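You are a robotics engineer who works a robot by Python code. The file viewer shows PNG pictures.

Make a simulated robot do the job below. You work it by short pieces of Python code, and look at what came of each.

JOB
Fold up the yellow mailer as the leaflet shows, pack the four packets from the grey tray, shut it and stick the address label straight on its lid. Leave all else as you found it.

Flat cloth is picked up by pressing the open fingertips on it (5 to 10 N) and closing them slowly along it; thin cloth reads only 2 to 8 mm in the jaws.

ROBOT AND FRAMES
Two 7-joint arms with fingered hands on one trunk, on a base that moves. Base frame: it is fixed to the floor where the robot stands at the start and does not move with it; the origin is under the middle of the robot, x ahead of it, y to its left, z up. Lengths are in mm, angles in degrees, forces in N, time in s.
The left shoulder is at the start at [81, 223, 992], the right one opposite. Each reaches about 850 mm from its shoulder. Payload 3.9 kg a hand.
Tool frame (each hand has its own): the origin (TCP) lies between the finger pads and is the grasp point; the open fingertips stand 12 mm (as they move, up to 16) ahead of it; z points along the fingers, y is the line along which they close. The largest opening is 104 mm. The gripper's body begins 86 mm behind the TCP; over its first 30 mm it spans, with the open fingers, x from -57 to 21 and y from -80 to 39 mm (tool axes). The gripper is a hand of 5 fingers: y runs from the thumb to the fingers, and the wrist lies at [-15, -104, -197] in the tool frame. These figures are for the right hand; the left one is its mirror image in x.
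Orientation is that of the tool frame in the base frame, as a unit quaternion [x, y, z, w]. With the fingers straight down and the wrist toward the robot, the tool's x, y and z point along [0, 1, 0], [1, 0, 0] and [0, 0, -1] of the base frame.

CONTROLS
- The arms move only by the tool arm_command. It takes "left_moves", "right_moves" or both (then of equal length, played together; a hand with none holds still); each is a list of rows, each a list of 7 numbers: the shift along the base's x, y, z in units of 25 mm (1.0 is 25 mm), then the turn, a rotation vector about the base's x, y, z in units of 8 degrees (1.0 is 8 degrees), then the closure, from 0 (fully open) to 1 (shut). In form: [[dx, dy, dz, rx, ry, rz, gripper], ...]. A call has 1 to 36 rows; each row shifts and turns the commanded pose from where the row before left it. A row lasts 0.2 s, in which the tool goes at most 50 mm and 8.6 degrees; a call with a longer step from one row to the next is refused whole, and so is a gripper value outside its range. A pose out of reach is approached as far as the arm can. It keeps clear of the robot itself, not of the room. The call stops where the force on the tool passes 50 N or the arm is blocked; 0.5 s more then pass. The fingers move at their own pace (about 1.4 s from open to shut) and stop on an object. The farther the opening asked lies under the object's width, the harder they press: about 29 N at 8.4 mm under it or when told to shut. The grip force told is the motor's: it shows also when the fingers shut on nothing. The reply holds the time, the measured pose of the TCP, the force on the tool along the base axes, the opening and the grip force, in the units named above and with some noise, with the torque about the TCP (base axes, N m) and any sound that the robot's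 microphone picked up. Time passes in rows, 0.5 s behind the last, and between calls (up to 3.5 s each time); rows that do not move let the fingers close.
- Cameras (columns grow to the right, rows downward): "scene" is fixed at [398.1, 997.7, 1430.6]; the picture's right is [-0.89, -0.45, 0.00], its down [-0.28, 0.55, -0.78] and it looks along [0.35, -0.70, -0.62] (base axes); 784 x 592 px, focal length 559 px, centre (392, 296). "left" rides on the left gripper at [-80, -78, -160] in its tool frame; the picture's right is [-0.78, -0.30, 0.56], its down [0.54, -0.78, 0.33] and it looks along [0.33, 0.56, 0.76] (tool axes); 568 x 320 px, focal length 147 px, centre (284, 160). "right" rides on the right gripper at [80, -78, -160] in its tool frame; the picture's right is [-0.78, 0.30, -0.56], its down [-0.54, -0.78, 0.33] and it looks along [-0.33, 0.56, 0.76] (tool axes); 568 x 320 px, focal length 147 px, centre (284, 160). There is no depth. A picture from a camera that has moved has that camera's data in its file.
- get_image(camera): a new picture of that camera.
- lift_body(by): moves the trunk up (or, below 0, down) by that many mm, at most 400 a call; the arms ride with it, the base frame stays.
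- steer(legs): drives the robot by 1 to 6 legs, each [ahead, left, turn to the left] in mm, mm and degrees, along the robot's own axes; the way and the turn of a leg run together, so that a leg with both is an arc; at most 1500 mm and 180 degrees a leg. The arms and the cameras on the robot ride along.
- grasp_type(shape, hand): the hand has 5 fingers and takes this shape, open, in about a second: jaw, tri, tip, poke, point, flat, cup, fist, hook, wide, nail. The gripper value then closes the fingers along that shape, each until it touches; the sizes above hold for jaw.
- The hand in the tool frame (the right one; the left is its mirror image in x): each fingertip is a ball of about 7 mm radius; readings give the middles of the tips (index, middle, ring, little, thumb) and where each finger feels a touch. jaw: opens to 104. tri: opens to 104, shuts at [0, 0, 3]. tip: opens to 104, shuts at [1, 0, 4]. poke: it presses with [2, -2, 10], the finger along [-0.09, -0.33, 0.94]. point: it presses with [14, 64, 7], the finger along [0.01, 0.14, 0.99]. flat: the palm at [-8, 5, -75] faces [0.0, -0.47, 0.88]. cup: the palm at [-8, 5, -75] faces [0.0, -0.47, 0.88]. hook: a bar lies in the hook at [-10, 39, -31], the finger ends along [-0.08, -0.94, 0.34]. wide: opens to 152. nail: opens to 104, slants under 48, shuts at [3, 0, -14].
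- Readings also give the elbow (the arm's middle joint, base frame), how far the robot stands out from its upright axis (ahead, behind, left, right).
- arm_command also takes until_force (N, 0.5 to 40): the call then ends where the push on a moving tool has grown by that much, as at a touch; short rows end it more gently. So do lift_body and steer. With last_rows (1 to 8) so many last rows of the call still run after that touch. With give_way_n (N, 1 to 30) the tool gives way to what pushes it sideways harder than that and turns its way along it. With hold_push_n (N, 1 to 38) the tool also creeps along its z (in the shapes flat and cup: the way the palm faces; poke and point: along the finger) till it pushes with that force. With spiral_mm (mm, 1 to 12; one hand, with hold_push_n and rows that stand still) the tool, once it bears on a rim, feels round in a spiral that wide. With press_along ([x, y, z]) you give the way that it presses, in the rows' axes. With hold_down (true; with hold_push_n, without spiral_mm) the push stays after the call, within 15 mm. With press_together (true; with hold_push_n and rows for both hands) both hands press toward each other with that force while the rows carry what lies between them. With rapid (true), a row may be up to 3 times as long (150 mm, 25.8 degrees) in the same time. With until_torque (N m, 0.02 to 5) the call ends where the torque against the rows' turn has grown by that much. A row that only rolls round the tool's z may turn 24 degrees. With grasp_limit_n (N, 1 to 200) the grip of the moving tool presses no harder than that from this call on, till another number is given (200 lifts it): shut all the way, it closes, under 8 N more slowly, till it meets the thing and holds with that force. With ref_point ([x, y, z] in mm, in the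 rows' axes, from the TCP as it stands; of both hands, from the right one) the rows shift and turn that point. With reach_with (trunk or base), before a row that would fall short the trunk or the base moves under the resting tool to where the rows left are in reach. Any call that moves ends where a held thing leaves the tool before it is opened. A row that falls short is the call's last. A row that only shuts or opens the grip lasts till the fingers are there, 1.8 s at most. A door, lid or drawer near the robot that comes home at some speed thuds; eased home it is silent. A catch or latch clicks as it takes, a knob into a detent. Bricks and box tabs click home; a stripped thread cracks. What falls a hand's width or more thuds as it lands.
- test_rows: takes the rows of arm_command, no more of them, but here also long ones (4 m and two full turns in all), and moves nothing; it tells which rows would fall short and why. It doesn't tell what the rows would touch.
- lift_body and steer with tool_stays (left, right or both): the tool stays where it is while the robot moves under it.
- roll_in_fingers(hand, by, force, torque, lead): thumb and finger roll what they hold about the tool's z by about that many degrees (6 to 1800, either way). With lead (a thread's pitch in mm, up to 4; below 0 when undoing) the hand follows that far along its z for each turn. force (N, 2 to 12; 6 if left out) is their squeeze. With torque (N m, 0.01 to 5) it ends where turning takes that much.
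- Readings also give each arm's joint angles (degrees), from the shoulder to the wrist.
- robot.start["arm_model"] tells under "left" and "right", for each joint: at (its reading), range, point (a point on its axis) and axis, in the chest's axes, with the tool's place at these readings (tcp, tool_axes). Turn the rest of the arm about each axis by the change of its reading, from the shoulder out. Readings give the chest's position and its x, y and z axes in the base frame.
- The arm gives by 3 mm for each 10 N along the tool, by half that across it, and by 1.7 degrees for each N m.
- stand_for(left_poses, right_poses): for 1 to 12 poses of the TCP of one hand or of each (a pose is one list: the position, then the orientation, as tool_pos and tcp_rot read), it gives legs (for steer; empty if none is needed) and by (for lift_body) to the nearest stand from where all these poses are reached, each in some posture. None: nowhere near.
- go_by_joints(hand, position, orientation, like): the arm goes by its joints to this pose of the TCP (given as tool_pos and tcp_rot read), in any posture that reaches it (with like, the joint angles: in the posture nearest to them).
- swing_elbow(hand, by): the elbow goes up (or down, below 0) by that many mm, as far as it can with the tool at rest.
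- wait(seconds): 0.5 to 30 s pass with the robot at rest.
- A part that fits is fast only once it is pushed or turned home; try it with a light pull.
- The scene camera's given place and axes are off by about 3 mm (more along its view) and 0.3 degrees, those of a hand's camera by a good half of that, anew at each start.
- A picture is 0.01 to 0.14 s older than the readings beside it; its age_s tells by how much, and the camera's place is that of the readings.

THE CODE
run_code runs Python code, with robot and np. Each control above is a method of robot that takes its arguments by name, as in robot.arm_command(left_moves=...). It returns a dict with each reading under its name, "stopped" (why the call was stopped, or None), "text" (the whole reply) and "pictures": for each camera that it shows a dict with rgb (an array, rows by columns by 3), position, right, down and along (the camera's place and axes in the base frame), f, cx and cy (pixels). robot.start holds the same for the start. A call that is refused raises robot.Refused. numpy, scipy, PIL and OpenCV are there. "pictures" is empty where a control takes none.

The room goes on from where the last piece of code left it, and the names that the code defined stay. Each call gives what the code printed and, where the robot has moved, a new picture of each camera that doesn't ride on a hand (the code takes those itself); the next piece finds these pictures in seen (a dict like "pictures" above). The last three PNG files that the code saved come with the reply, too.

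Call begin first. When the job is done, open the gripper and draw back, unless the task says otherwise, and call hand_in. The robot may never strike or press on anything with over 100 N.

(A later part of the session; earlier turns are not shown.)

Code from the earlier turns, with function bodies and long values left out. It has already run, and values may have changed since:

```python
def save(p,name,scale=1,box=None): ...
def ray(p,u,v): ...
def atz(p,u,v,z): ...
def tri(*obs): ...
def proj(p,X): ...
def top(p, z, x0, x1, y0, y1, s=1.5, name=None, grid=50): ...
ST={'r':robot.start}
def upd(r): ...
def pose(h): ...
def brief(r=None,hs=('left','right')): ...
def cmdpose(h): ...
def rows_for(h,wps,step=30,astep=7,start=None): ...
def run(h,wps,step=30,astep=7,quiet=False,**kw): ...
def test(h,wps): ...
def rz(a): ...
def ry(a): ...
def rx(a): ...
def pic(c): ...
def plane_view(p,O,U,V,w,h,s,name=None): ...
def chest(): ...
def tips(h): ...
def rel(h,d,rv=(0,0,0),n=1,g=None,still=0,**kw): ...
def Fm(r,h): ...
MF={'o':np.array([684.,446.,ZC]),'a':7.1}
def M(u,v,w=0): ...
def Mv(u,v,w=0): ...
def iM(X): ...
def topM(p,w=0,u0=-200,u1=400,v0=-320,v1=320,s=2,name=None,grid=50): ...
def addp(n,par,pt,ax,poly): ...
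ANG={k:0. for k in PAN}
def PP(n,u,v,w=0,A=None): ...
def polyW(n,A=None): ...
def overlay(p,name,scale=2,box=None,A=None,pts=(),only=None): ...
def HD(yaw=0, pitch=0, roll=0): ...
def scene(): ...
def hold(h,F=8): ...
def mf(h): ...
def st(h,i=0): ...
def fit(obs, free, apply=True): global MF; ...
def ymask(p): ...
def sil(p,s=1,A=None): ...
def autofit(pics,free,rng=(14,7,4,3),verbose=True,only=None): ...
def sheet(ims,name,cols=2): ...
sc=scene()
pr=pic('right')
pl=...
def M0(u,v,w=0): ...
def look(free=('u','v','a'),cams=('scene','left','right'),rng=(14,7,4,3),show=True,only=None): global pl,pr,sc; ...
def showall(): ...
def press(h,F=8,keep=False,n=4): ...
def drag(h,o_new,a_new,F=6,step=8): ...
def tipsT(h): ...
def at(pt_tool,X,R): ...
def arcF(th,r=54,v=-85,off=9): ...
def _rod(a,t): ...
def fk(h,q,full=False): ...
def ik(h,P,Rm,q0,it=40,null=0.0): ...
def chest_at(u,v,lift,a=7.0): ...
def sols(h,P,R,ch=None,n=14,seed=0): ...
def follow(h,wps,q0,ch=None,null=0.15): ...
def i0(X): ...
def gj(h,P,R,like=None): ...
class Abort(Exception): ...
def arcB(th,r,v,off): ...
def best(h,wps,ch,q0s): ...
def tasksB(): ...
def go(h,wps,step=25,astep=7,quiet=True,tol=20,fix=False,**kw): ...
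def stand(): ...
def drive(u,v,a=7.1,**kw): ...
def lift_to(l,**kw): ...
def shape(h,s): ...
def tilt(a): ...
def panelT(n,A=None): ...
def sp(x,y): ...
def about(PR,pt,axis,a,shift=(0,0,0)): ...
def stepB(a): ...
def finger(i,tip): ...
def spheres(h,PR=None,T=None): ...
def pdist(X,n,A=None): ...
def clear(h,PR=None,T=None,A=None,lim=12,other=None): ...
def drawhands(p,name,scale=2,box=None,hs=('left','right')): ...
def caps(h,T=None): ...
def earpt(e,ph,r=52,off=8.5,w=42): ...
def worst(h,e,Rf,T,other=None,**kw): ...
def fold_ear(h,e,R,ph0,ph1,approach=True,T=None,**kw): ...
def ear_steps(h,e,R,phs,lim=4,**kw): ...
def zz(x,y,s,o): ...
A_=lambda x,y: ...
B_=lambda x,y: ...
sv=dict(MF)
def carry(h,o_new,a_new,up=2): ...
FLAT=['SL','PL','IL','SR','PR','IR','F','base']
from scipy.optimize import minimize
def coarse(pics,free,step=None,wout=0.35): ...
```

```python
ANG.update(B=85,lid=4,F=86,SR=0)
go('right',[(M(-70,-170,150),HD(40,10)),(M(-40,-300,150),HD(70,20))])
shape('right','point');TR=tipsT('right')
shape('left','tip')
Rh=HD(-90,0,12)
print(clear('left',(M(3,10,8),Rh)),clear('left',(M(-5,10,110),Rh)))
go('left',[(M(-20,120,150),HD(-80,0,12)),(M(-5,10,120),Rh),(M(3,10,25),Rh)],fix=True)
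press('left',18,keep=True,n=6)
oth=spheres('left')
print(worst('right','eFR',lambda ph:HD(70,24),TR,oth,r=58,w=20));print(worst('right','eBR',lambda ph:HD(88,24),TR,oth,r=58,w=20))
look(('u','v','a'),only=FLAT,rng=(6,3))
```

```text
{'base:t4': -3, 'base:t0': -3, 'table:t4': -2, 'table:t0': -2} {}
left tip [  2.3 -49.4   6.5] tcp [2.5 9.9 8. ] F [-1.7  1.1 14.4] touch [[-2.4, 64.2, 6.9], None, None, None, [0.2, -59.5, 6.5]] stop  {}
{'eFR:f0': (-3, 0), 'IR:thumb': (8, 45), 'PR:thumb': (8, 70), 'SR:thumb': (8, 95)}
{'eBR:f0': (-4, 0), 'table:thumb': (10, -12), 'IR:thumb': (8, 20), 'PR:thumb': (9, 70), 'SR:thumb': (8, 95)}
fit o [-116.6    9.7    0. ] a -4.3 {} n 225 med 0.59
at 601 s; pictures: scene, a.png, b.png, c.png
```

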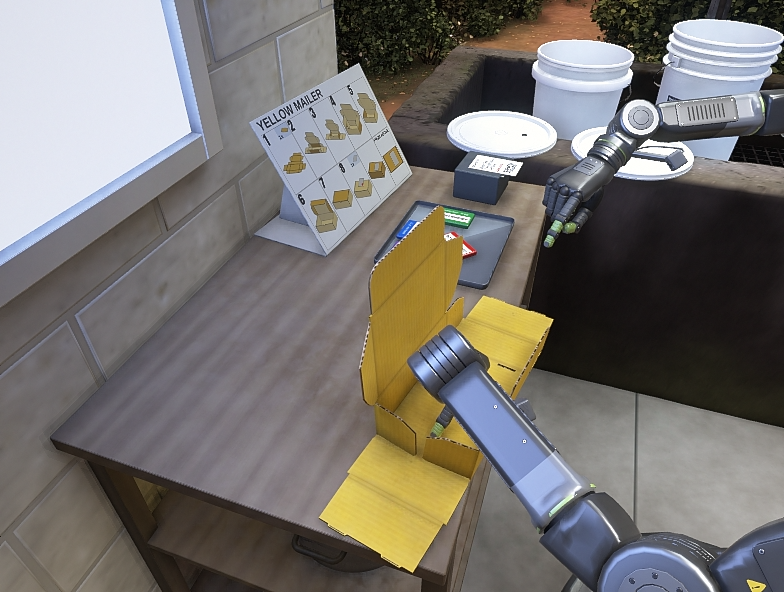

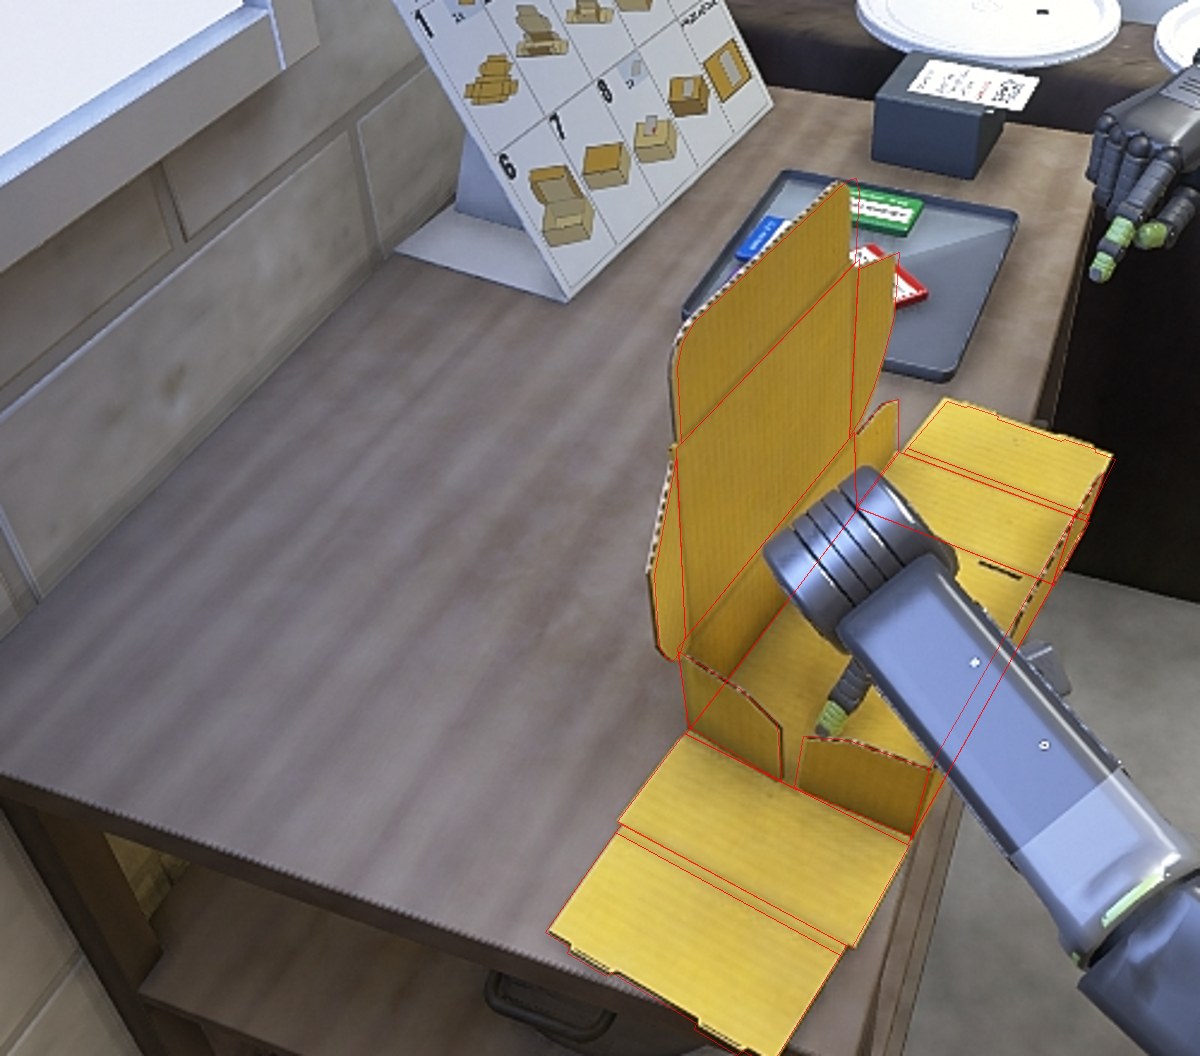

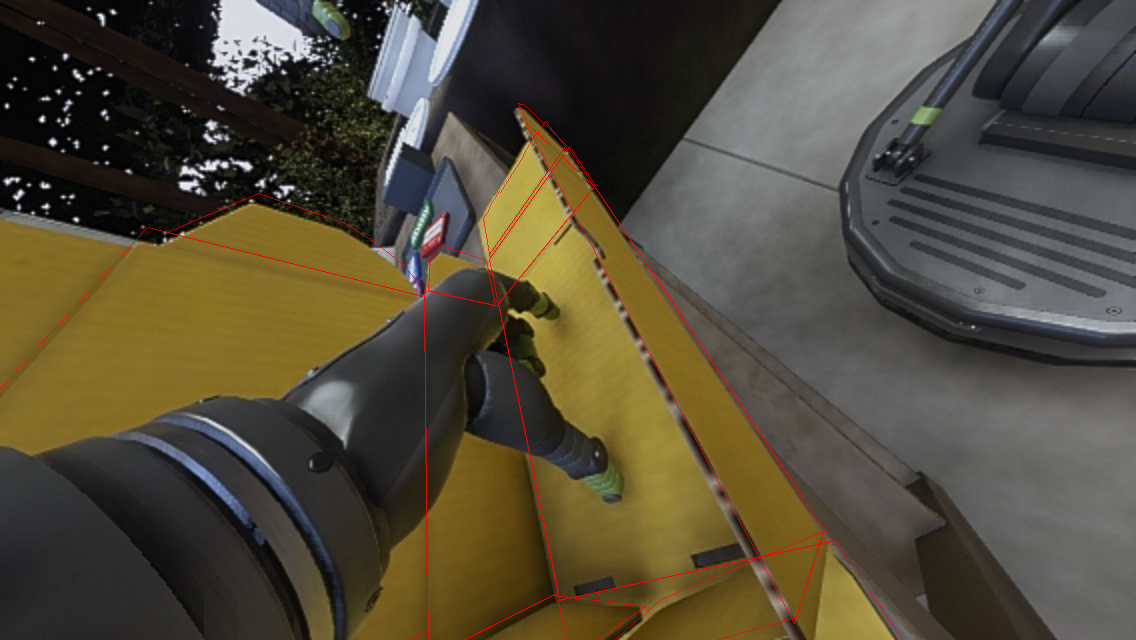

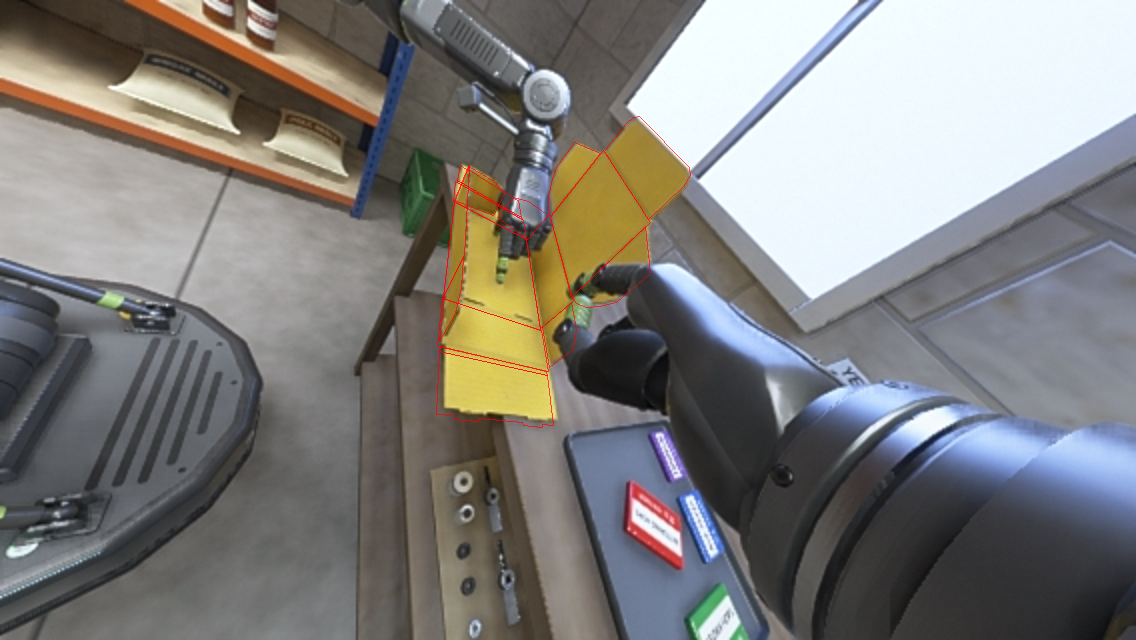

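```python
R=HD(70,24);kw=dict(r=60,w=21)
go('right',[at(TR[0],M(-105,-225,90),R),at(TR[0],M(-105,-200,21),R),at(TR[0],earpt('eFR',-16,**kw),R)],step=15,fix=True)
ear_steps('right','eFR',R,(0,8,16,26,38,52),**kw)
kw=dict(r=55,w=21)
ear_steps('right','eFR',R,(66,80,95,110,122),**kw)
go('right',[at(TR[0],earpt('eFR',ph,**kw),R) for ph in(100,78)],step=12)
ANG['eFR']=86
look(None)
```

```text
0 [ -83.9 -175.7   20.6] [-0.3 -0.1 -0.1]
8 [ -72.6 -175.9   20.6] [-0.6  0.3 -0.2]
16 [ -66.3 -175.1   19.2] [-1.  -0.2  0.1]
26 [ -56.4 -173.1   21.7] [-1.  -0.1 -0.1]
38 [ -41.1 -166.4   21.1] [-0.5 -0.  -0.7]
52 [ -31.1 -160.6   21.8] [-0.3 -0.6  0.1]
66 [ -27.7 -144.8   18.7] [-0.2 -0.4 -0.5]
80 [ -24.6 -129.1   22.3] [-0.5 -0.7 -0.3]
95 [ -16.8 -115.8   20.9] [ 0.  -0.5  0. ]
110 [ -19.6 -102.8   21.5] [ 0.1 -1.1 -0.7]
122 [-24.7 -89.5  21. ] [ 0.1 -1.  -0.2]
at 636 s; pictures: scene, a.png, b.png, c.png
```

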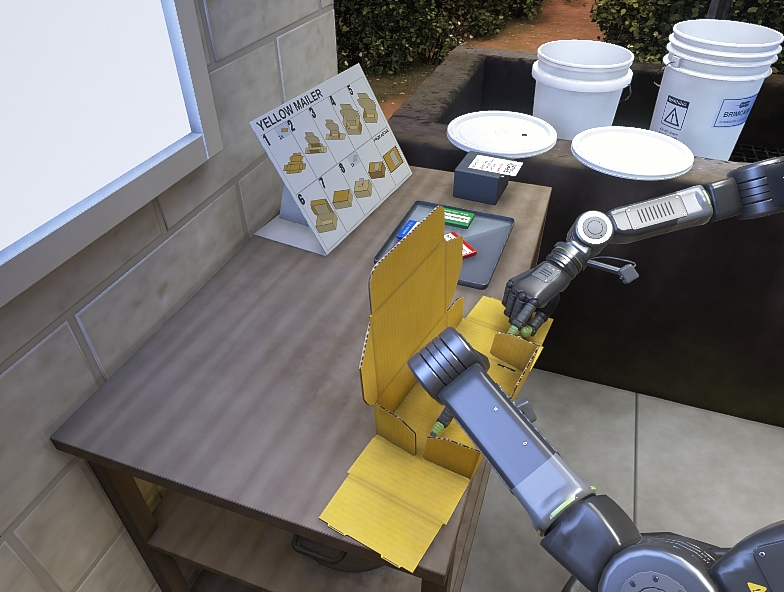

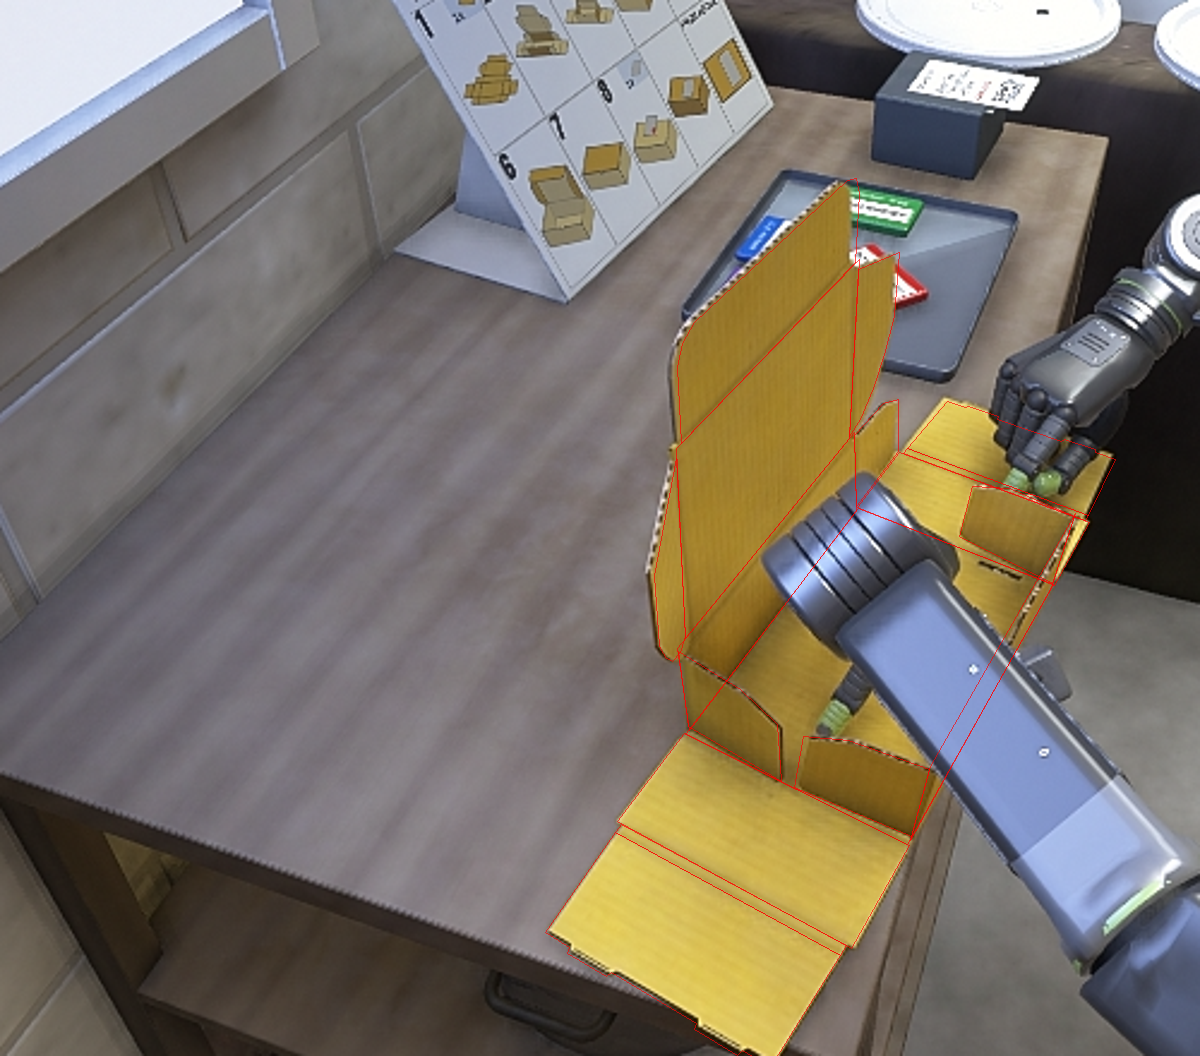

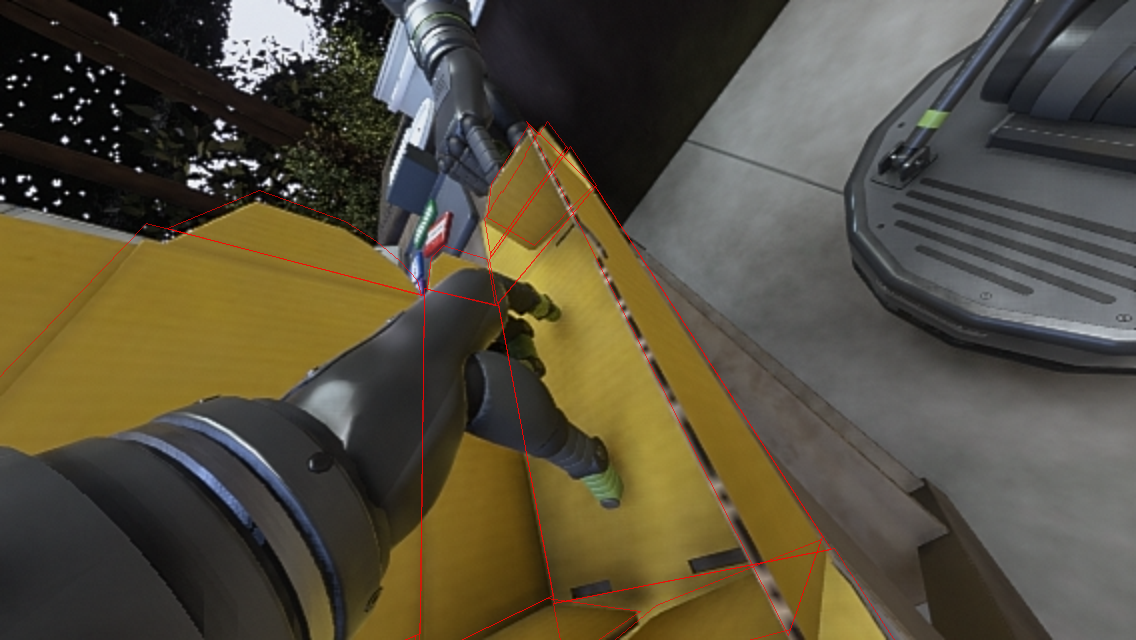

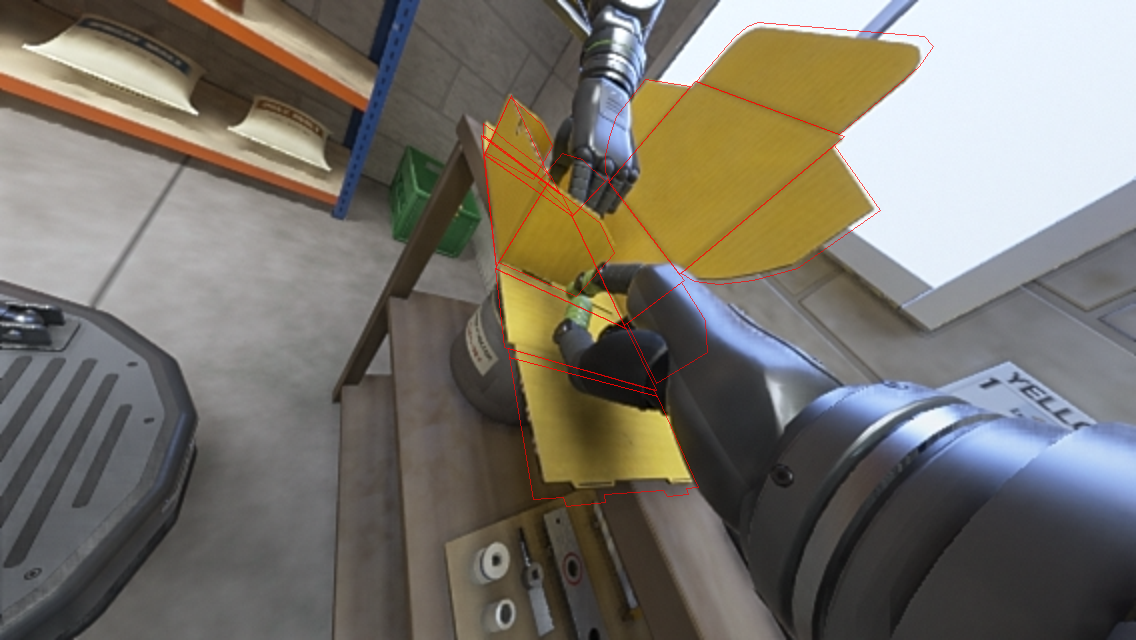

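```python
def lowest_over_tray(h,PR,T=None):
    X,rad,nm=spheres(h,PR,T);L=i0(X);m=(L[:,1]-rad<-280)&(L[:,0]+rad>-104)
    return round(float((L[m,2]-rad[m]).min()),1) if m.any() else None
Ra=HD(86,12);Rb=HD(88,26);kw=dict(r=60,w=22)
w1=[at(TR[0],M(-10,-205,45),HD(75,18)),at(TR[0],M(98,-208,40),Ra),at(TR[0],M(98,-200,22),Ra),at(TR[0],earpt('eBR',-16,**kw),Ra)]
for w in w1: print(lowest_over_tray('right',w),clear('right',w))
go('right',w1,step=15,fix=True)
ear_steps('right','eBR',Ra,(0,8,16,26,38,52),**kw)
kw=dict(r=55,w=21)
ear_steps('right','eBR',HD(87,20),(66,80),**kw)
ear_steps('right','eBR',Rb,(95,110,122),**kw)
go('right',[at(TR[0],earpt('eBR',ph,**kw),Rb) for ph in(100,78)]+[at(TR[0],M(10,-200,70),Rb),at(TR[0],M(-10,-240,130),HD(75,15))],step=12)
ANG['eBR']=86
look(None)
```

```text
None {}
40.4 {}
29.4 {}
54.0 {'eBR:f0': 11}
0 [  82.1 -175.4   22.8] [-0.  -0.  -0.2]
8 [  73.  -174.8   21.8] [-0.2  0.  -0.3]
16 [  65.7 -173.9   20. ] [ 0.2 -0.3  0.1]
26 [  56.3 -172.8   23.2] [ 0.8  0.1 -0. ]
38 [  46.2 -167.3   21.5] [ 0.5 -0.3  0.2]
52 [  30.5 -159.5   23.1] [ 0.6 -0.6 -0.2]
66 [  28.3 -141.4   23.7] [-0.  -0.5  0.1]
80 [  20.8 -130.2   20.6] [ 0.2 -0.7 -0.4]
95 [  16.4 -118.8   21.9] [-0.1 -0.7 -0.3]
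110 [  20.9 -104.1   20. ] [ 0.  -0.6 -0.2]
122 [ 22.1 -92.1  20.5] [ 0.2 -0.7  0.1]
at 676 s; pictures: scene, a.png, b.png, c.png
```

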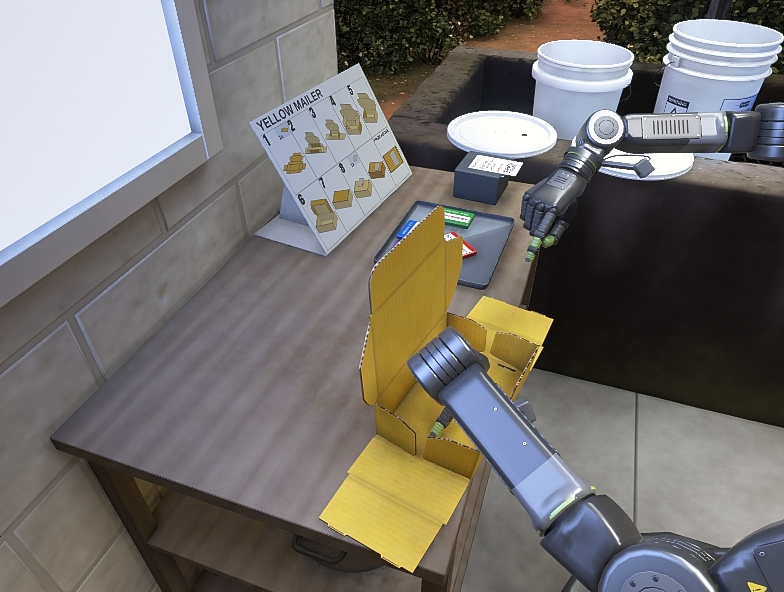

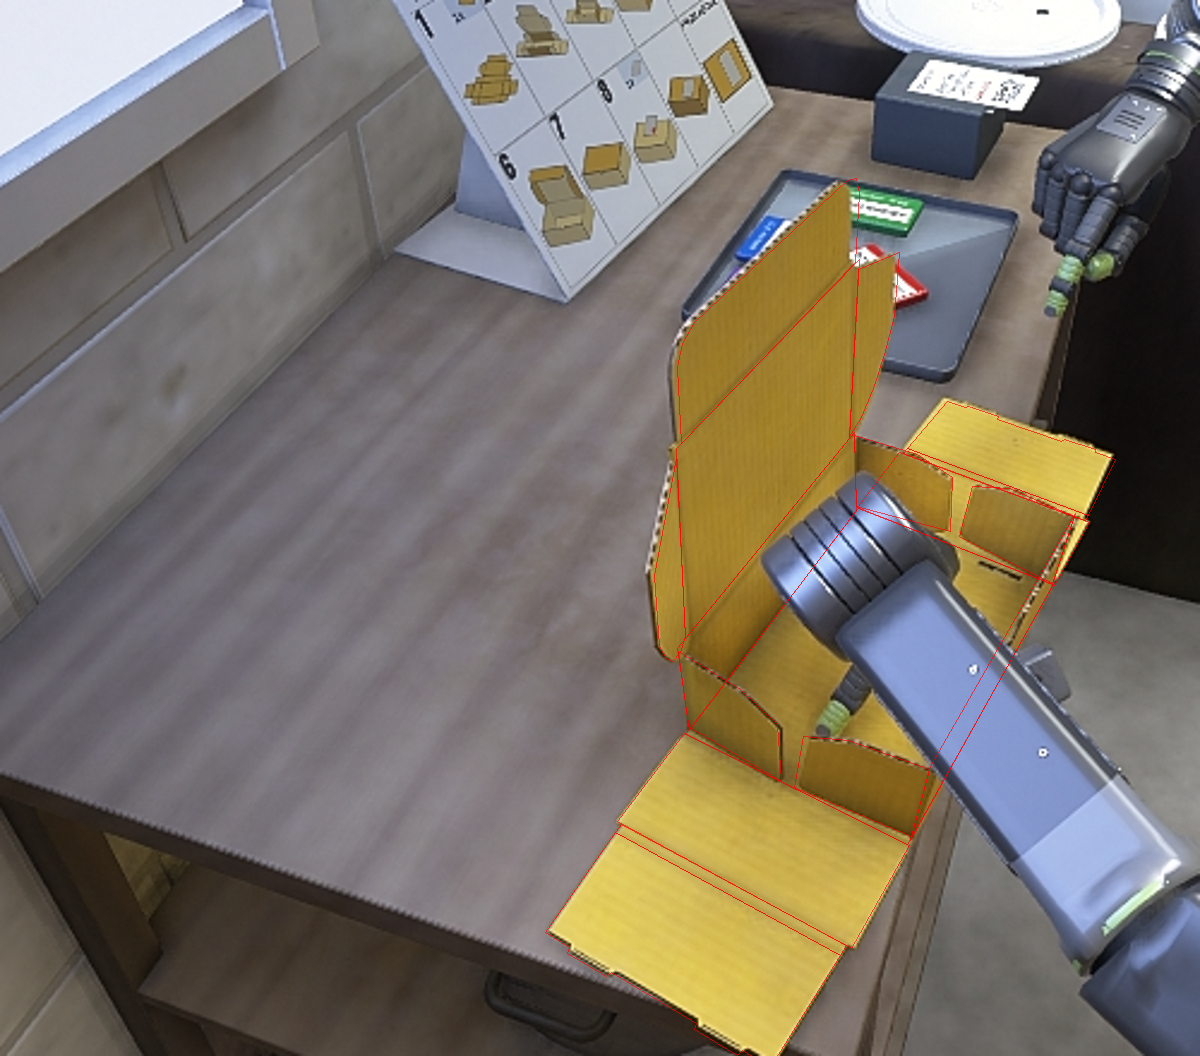

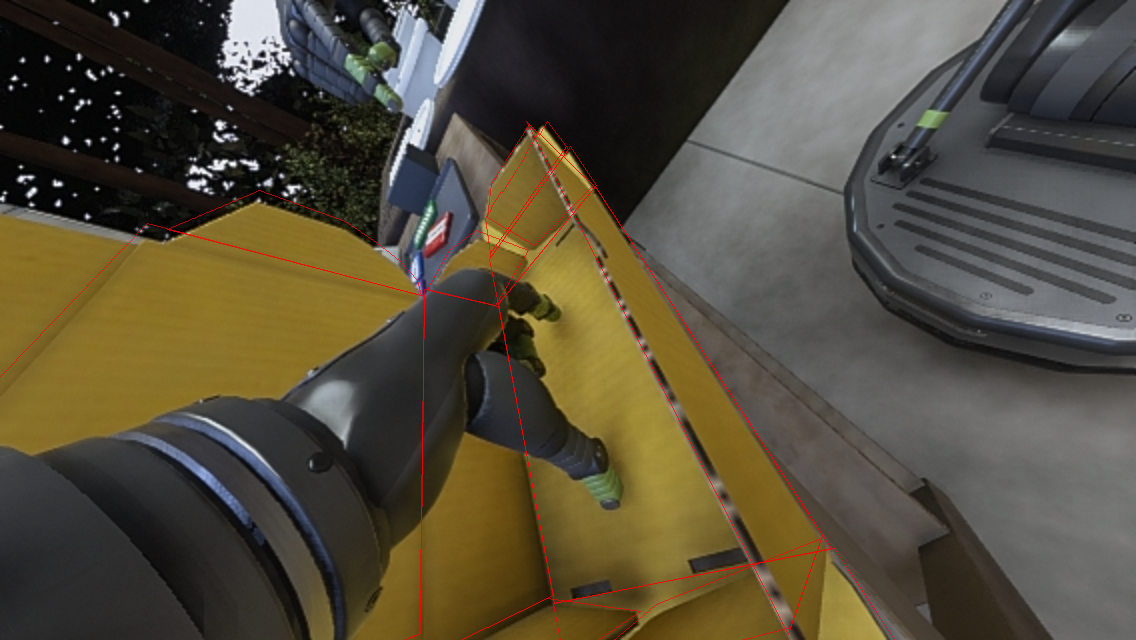

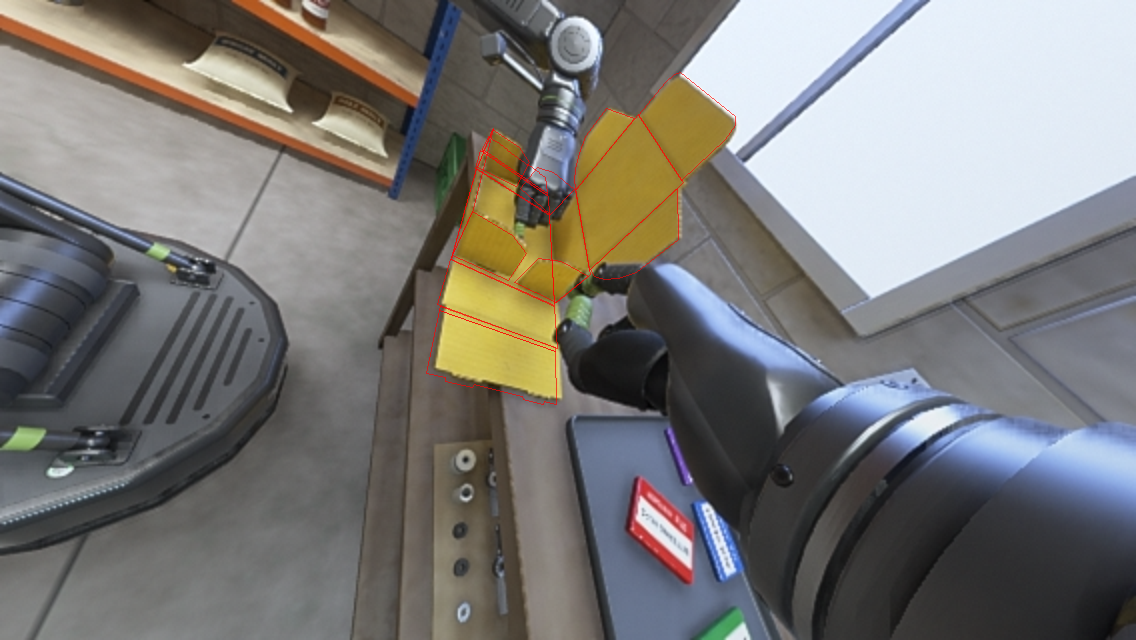

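```python
def sidept(c,th,r=58,off=9,u=-48):
    s=1 if c=='L' else -1;t=np.radians(th);return M(u,s*(117.5+r*np.cos(t)+off*np.sin(t)),r*np.sin(t)-off*np.cos(t))
oth=spheres('left')
for yaw,pit in((25,55),(35,55),(45,50),(30,62)):
    R=HD(yaw,pit);o={}
    for th in(-8,0,15,35,60,90):
        for k,v in clear('right',at(TR[0],sidept('R',th),R),A={'SR':max(th,0)},lim=8,other=oth).items():
            if k not in o or v<o[k][0]:o[k]=(v,th)
    w=[at(TR[0],M(-120,-215,100),HD(yaw,35)),at(TR[0],M(-115,-205,-18),R),at(TR[0],sidept('R',-8),R)]+[at(TR[0],sidept('R',th),R) for th in(30,60,90)]
    print(yaw,pit,o,test('right',w)[:150],follow('right',w,ST['r']['right_joint angles']))
```

```text
25 55 {'SR:f0': (-9, 0), 'PR:f0': (-8, 15), 'SR:t0': (-8, 0), 'IR:f0': (-6, 15), 'PR:t0': (-5, 15), 'IR:t0': (1, 15), 'hands:t0/t0': (121, 15), 'hands:t0/f0': (77, 90), 'eFR:t0': (1, 90)} every row is in reach
right fingertips at the last pose, as now bent (base frame): [[510.0, 321.0, 817.0], [437.0, 267.0, 794.0], [438.0, 251.0, 794.0 (4.4, 0.0, array([ -6.7,  38.6, -42.5, 108.3,  85.1,  36.5, -60.4]))
35 55 {'PR:f0': (-8, 0), 'IR:f0': (-8, 15), 'SR:f0': (-9, 0), 'SR:t0': (-8, 0), 'PR:t0': (-7, 0), 'IR:t0': (-2, 15), 'IR:f3': (0, 0), 'hands:t0/t0': (121, 15), 'IR:f2': (5, 0), 'IR:f1': (7, 0), 'hands:t0/f0': (77, 90), 'eFR:t0': (1, 90)} every row is in reach
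right fingertips at the last pose, as now bent (base frame): [[510.0, 321.0, 817.0], [448.0, 255.0, 794.0], [451.0, 240.0, 794.0 (8.3, 0.0, array([  0.3,  47.2, -48.7, 106. ,  77.3,  33.6, -44. ]))
45 50 {'IR:f0': (-9, -8), 'PR:f0': (-9, 15), 'SR:f0': (-7, 0), 'IR:f2': (-9, 0), 'SR:t0': (-8, 0), 'PR:t0': (-7, 15), 'IR:f3': (-8, 0), 'IR:t0': (-4, 15), 'IR:f1': (-4, 0), 'IR:palm': (4, -8), 'hands:t0/t0': (121, 15), 'hands:t0/f0': (77, 90), 'eFR:t0': (1, 90)} every row is in reach
right fingertips at the last pose, as now bent (base frame): [[510.0, 321.0, 817.0], [458.0, 244.0, 801.0], [464.0, 230.0, 802.0 (13.6, 0.0, array([ -0.6,  50.6, -41.2, 106.5,  59.5,  18.9, -22.7]))
30 62 {'SR:f0': (-9, 0), 'PR:f0': (-9, 0), 'IR:f0': (-6, 0), 'SR:t0': (-7, 0), 'PR:t0': (-5, 0), 'IR:t0': (1, 0), 'hands:t0/t0': (121, 15), 'hands:t0/f0': (77, 90), 'eFR:t0': (0, 90)} every row is in reach
right fingertips at the last pose, as now bent (base frame): [[511.0, 321.0, 817.0], [446.0, 263.0, 783.0], [448.0, 247.0, 783.0 (6.2, 0.0, array([ -2.3,  40. , -46.6, 100.1,  66.8,  40.9, -39.5]))
at 679 s; pictures: scene
```

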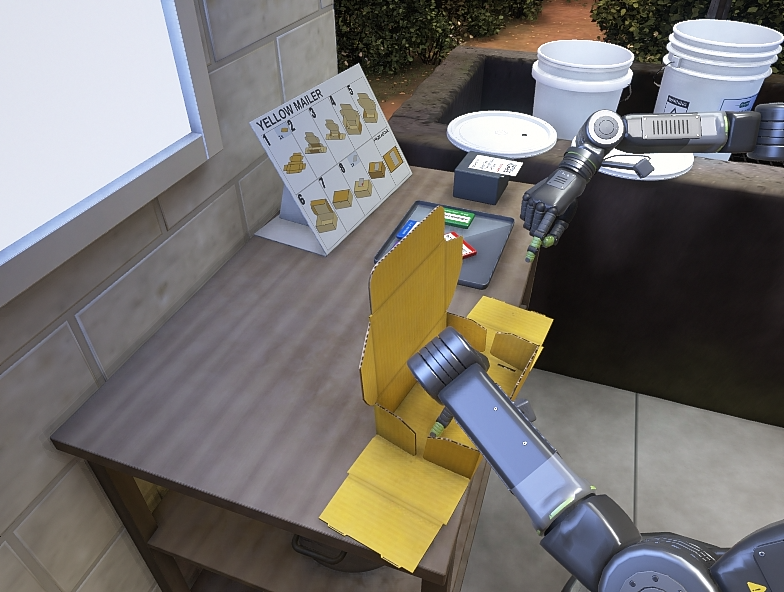

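```python
R=HD(28,56)
w=[at(TR[0],M(-120,-215,100),HD(28,35)),at(TR[0],M(-115,-200,-25),R),at(TR[0],M(-48,-168,-25),R)]
go('right',w,step=18,fix=True);st('right')
def side_steps(h,c,R,ths,lim=7,T=None,**kw):
    T=tipsT(h)[0] if T is None else T
    for th in ths:
        go(h,[at(T,sidept(c,th,**kw),R)],step=5);upd(robot.wait(seconds=0.5));F=mf(h);print(th,iM(tips(h)[0]),F,ST['r'].get(h+'_touch'))
        if np.linalg.norm(F)>lim: raise Abort('force')
side_steps('right','R',R,(-5,8,22,36,50,64,76),r=54)
ANG['SR']=76
look(None)
```

```text
right tip [ -45.9 -167.   -27. ] tcp [ -70.6 -195.5  -78.8] F [-0.4  1.  -1. ] touch None stop  {}
-5 [ -47.9 -172.4  -13.9] [-0.4  0.  -0.7] [[12.5, 61.1, -34.0], None, None, None, None]
8 [ -50.  -172.3   -3.6] [-0.1 -0.3 -1.8] [[14.3, 62.8, -32.2], None, None, None, None]
22 [ -47.6 -168.9   11.4] [ 0.  -0.5 -2.1] [[16.9, 62.4, -31.8], None, None, None, None]
36 [ -48.  -165.    25.3] [ 0.2 -0.5 -2.1] [[17.9, 66.3, -19.2], None, None, None, None]
50 [ -47.5 -159.4   35.3] [-0.2 -0.8 -1.9] [[19.4, 69.1, -3.3], None, None, None, None]
64 [ -48.3 -150.2   48.3] [-0.1 -1.  -0.9] [[19.5, 70.6, 4.6], None, None, None, None]
76 [ -48.3 -139.8   50.5] [-0.1 -1.8 -1.6] [[19.5, 67.8, 4.6], None, None, None, None]
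at 704 s; pictures: scene, a.png, b.png, c.png
```

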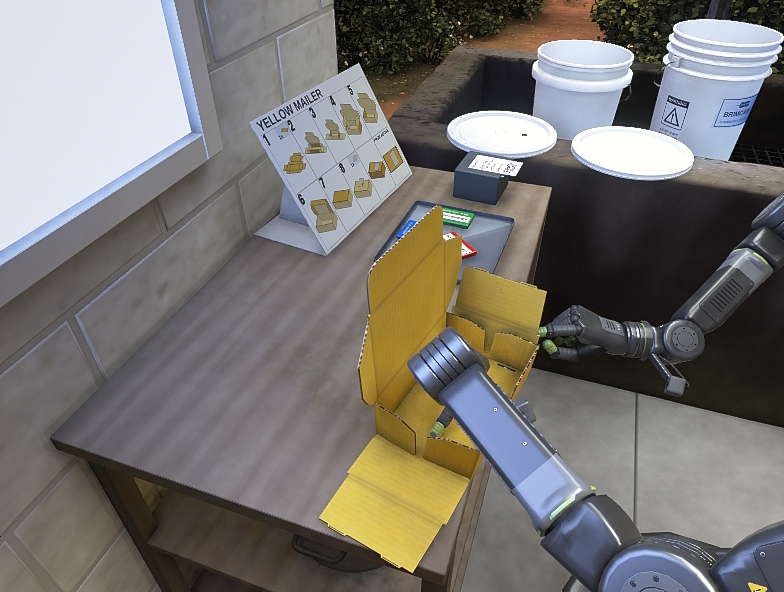

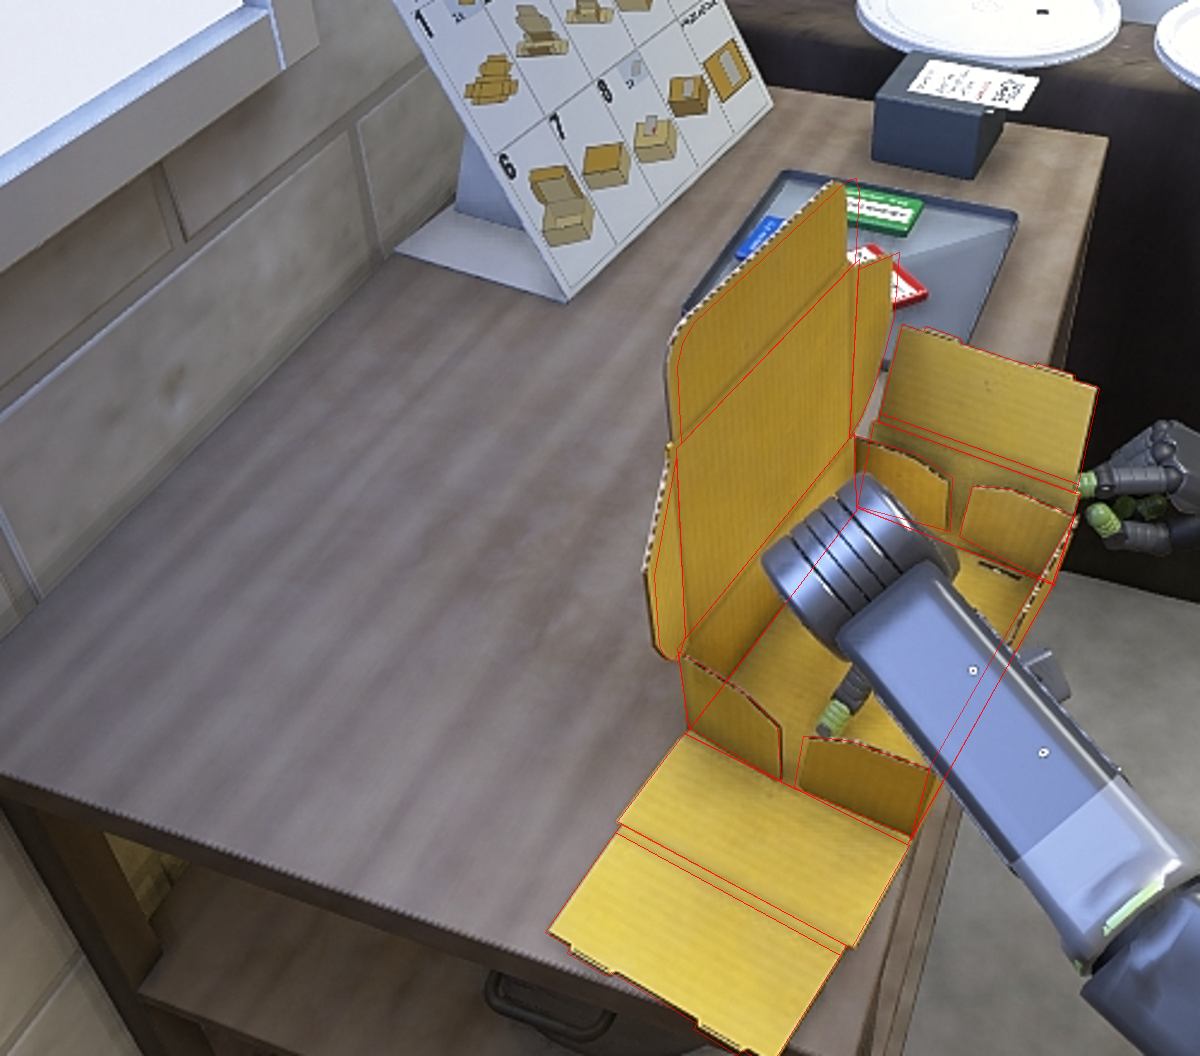

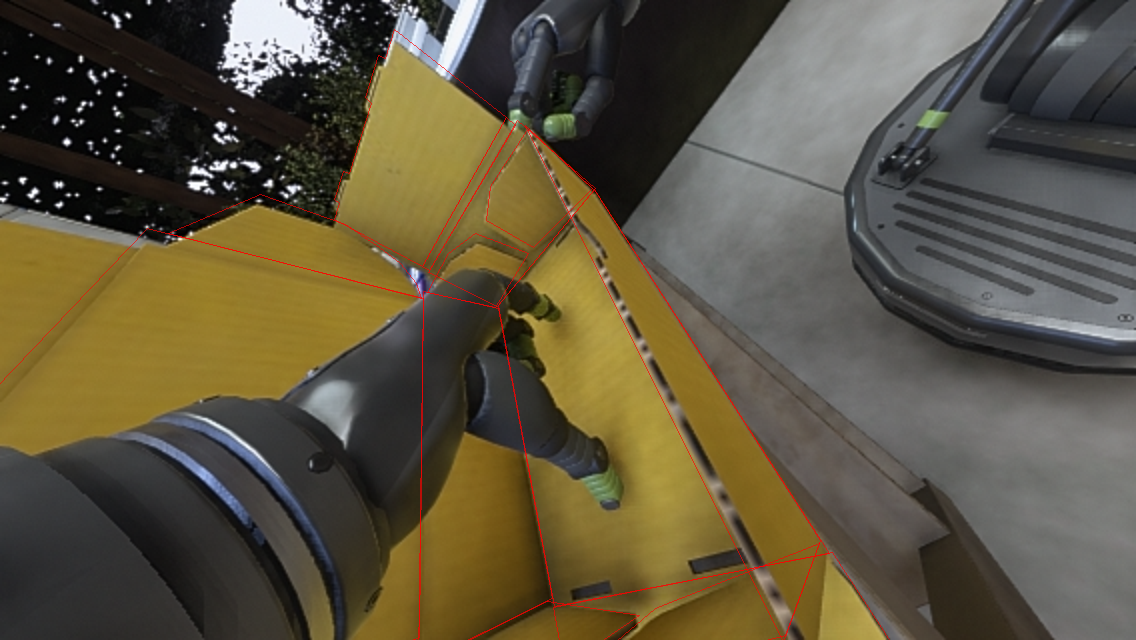

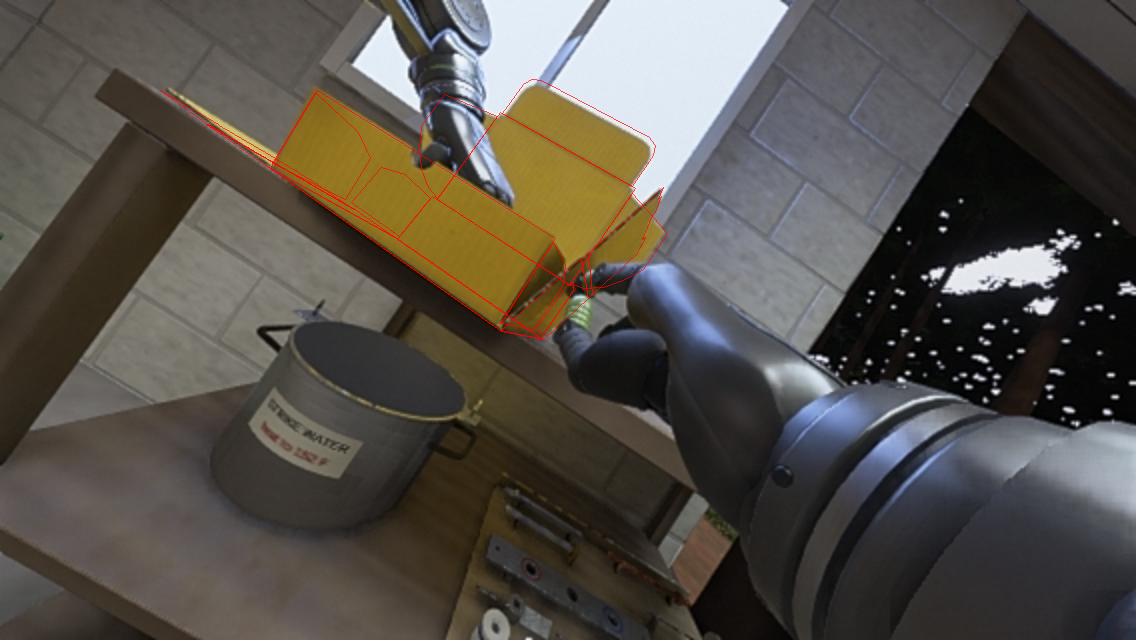

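```python
side_steps('right','R',R,(85,90,94),r=54,lim=9)
pr=pic('right');save(pr,'b.png',6,(210,70,370,190))
go('right',[at(TR[0],sidept('R',70,r=54),R),at(TR[0],sidept('R',45,r=54),R),at(TR[0],M(-100,-215,60),R)],step=12)
ANG['SR']=65
look(('SR','PR'),cams=('scene','right'),show=False);overlay(sc,'a.png',2.4,(90,130,590,570));overlay(pr,'c.png')
```

```text
85 [ -48.8 -129.1   54.3] [-0.3 -1.6 -0.5] [[18.2, 67.7, 4.8], None, None, None, None]
90 [ -48.9 -126.4   53.3] [-0.6 -1.  -0. ] [[19.2, 69.0, 4.4], None, None, None, None]
94 [ -45.9 -123.1   54.9] [-0.5 -1.8  0. ] [[18.0, 68.0, 4.2], None, None, None, None]
fit o [-116.6    9.7    0. ] a -4.3 {'SR': 60.2, 'PR': 4.5} n 254 med 1.30
at 711 s; pictures: scene, b.png, a.png, c.png
```

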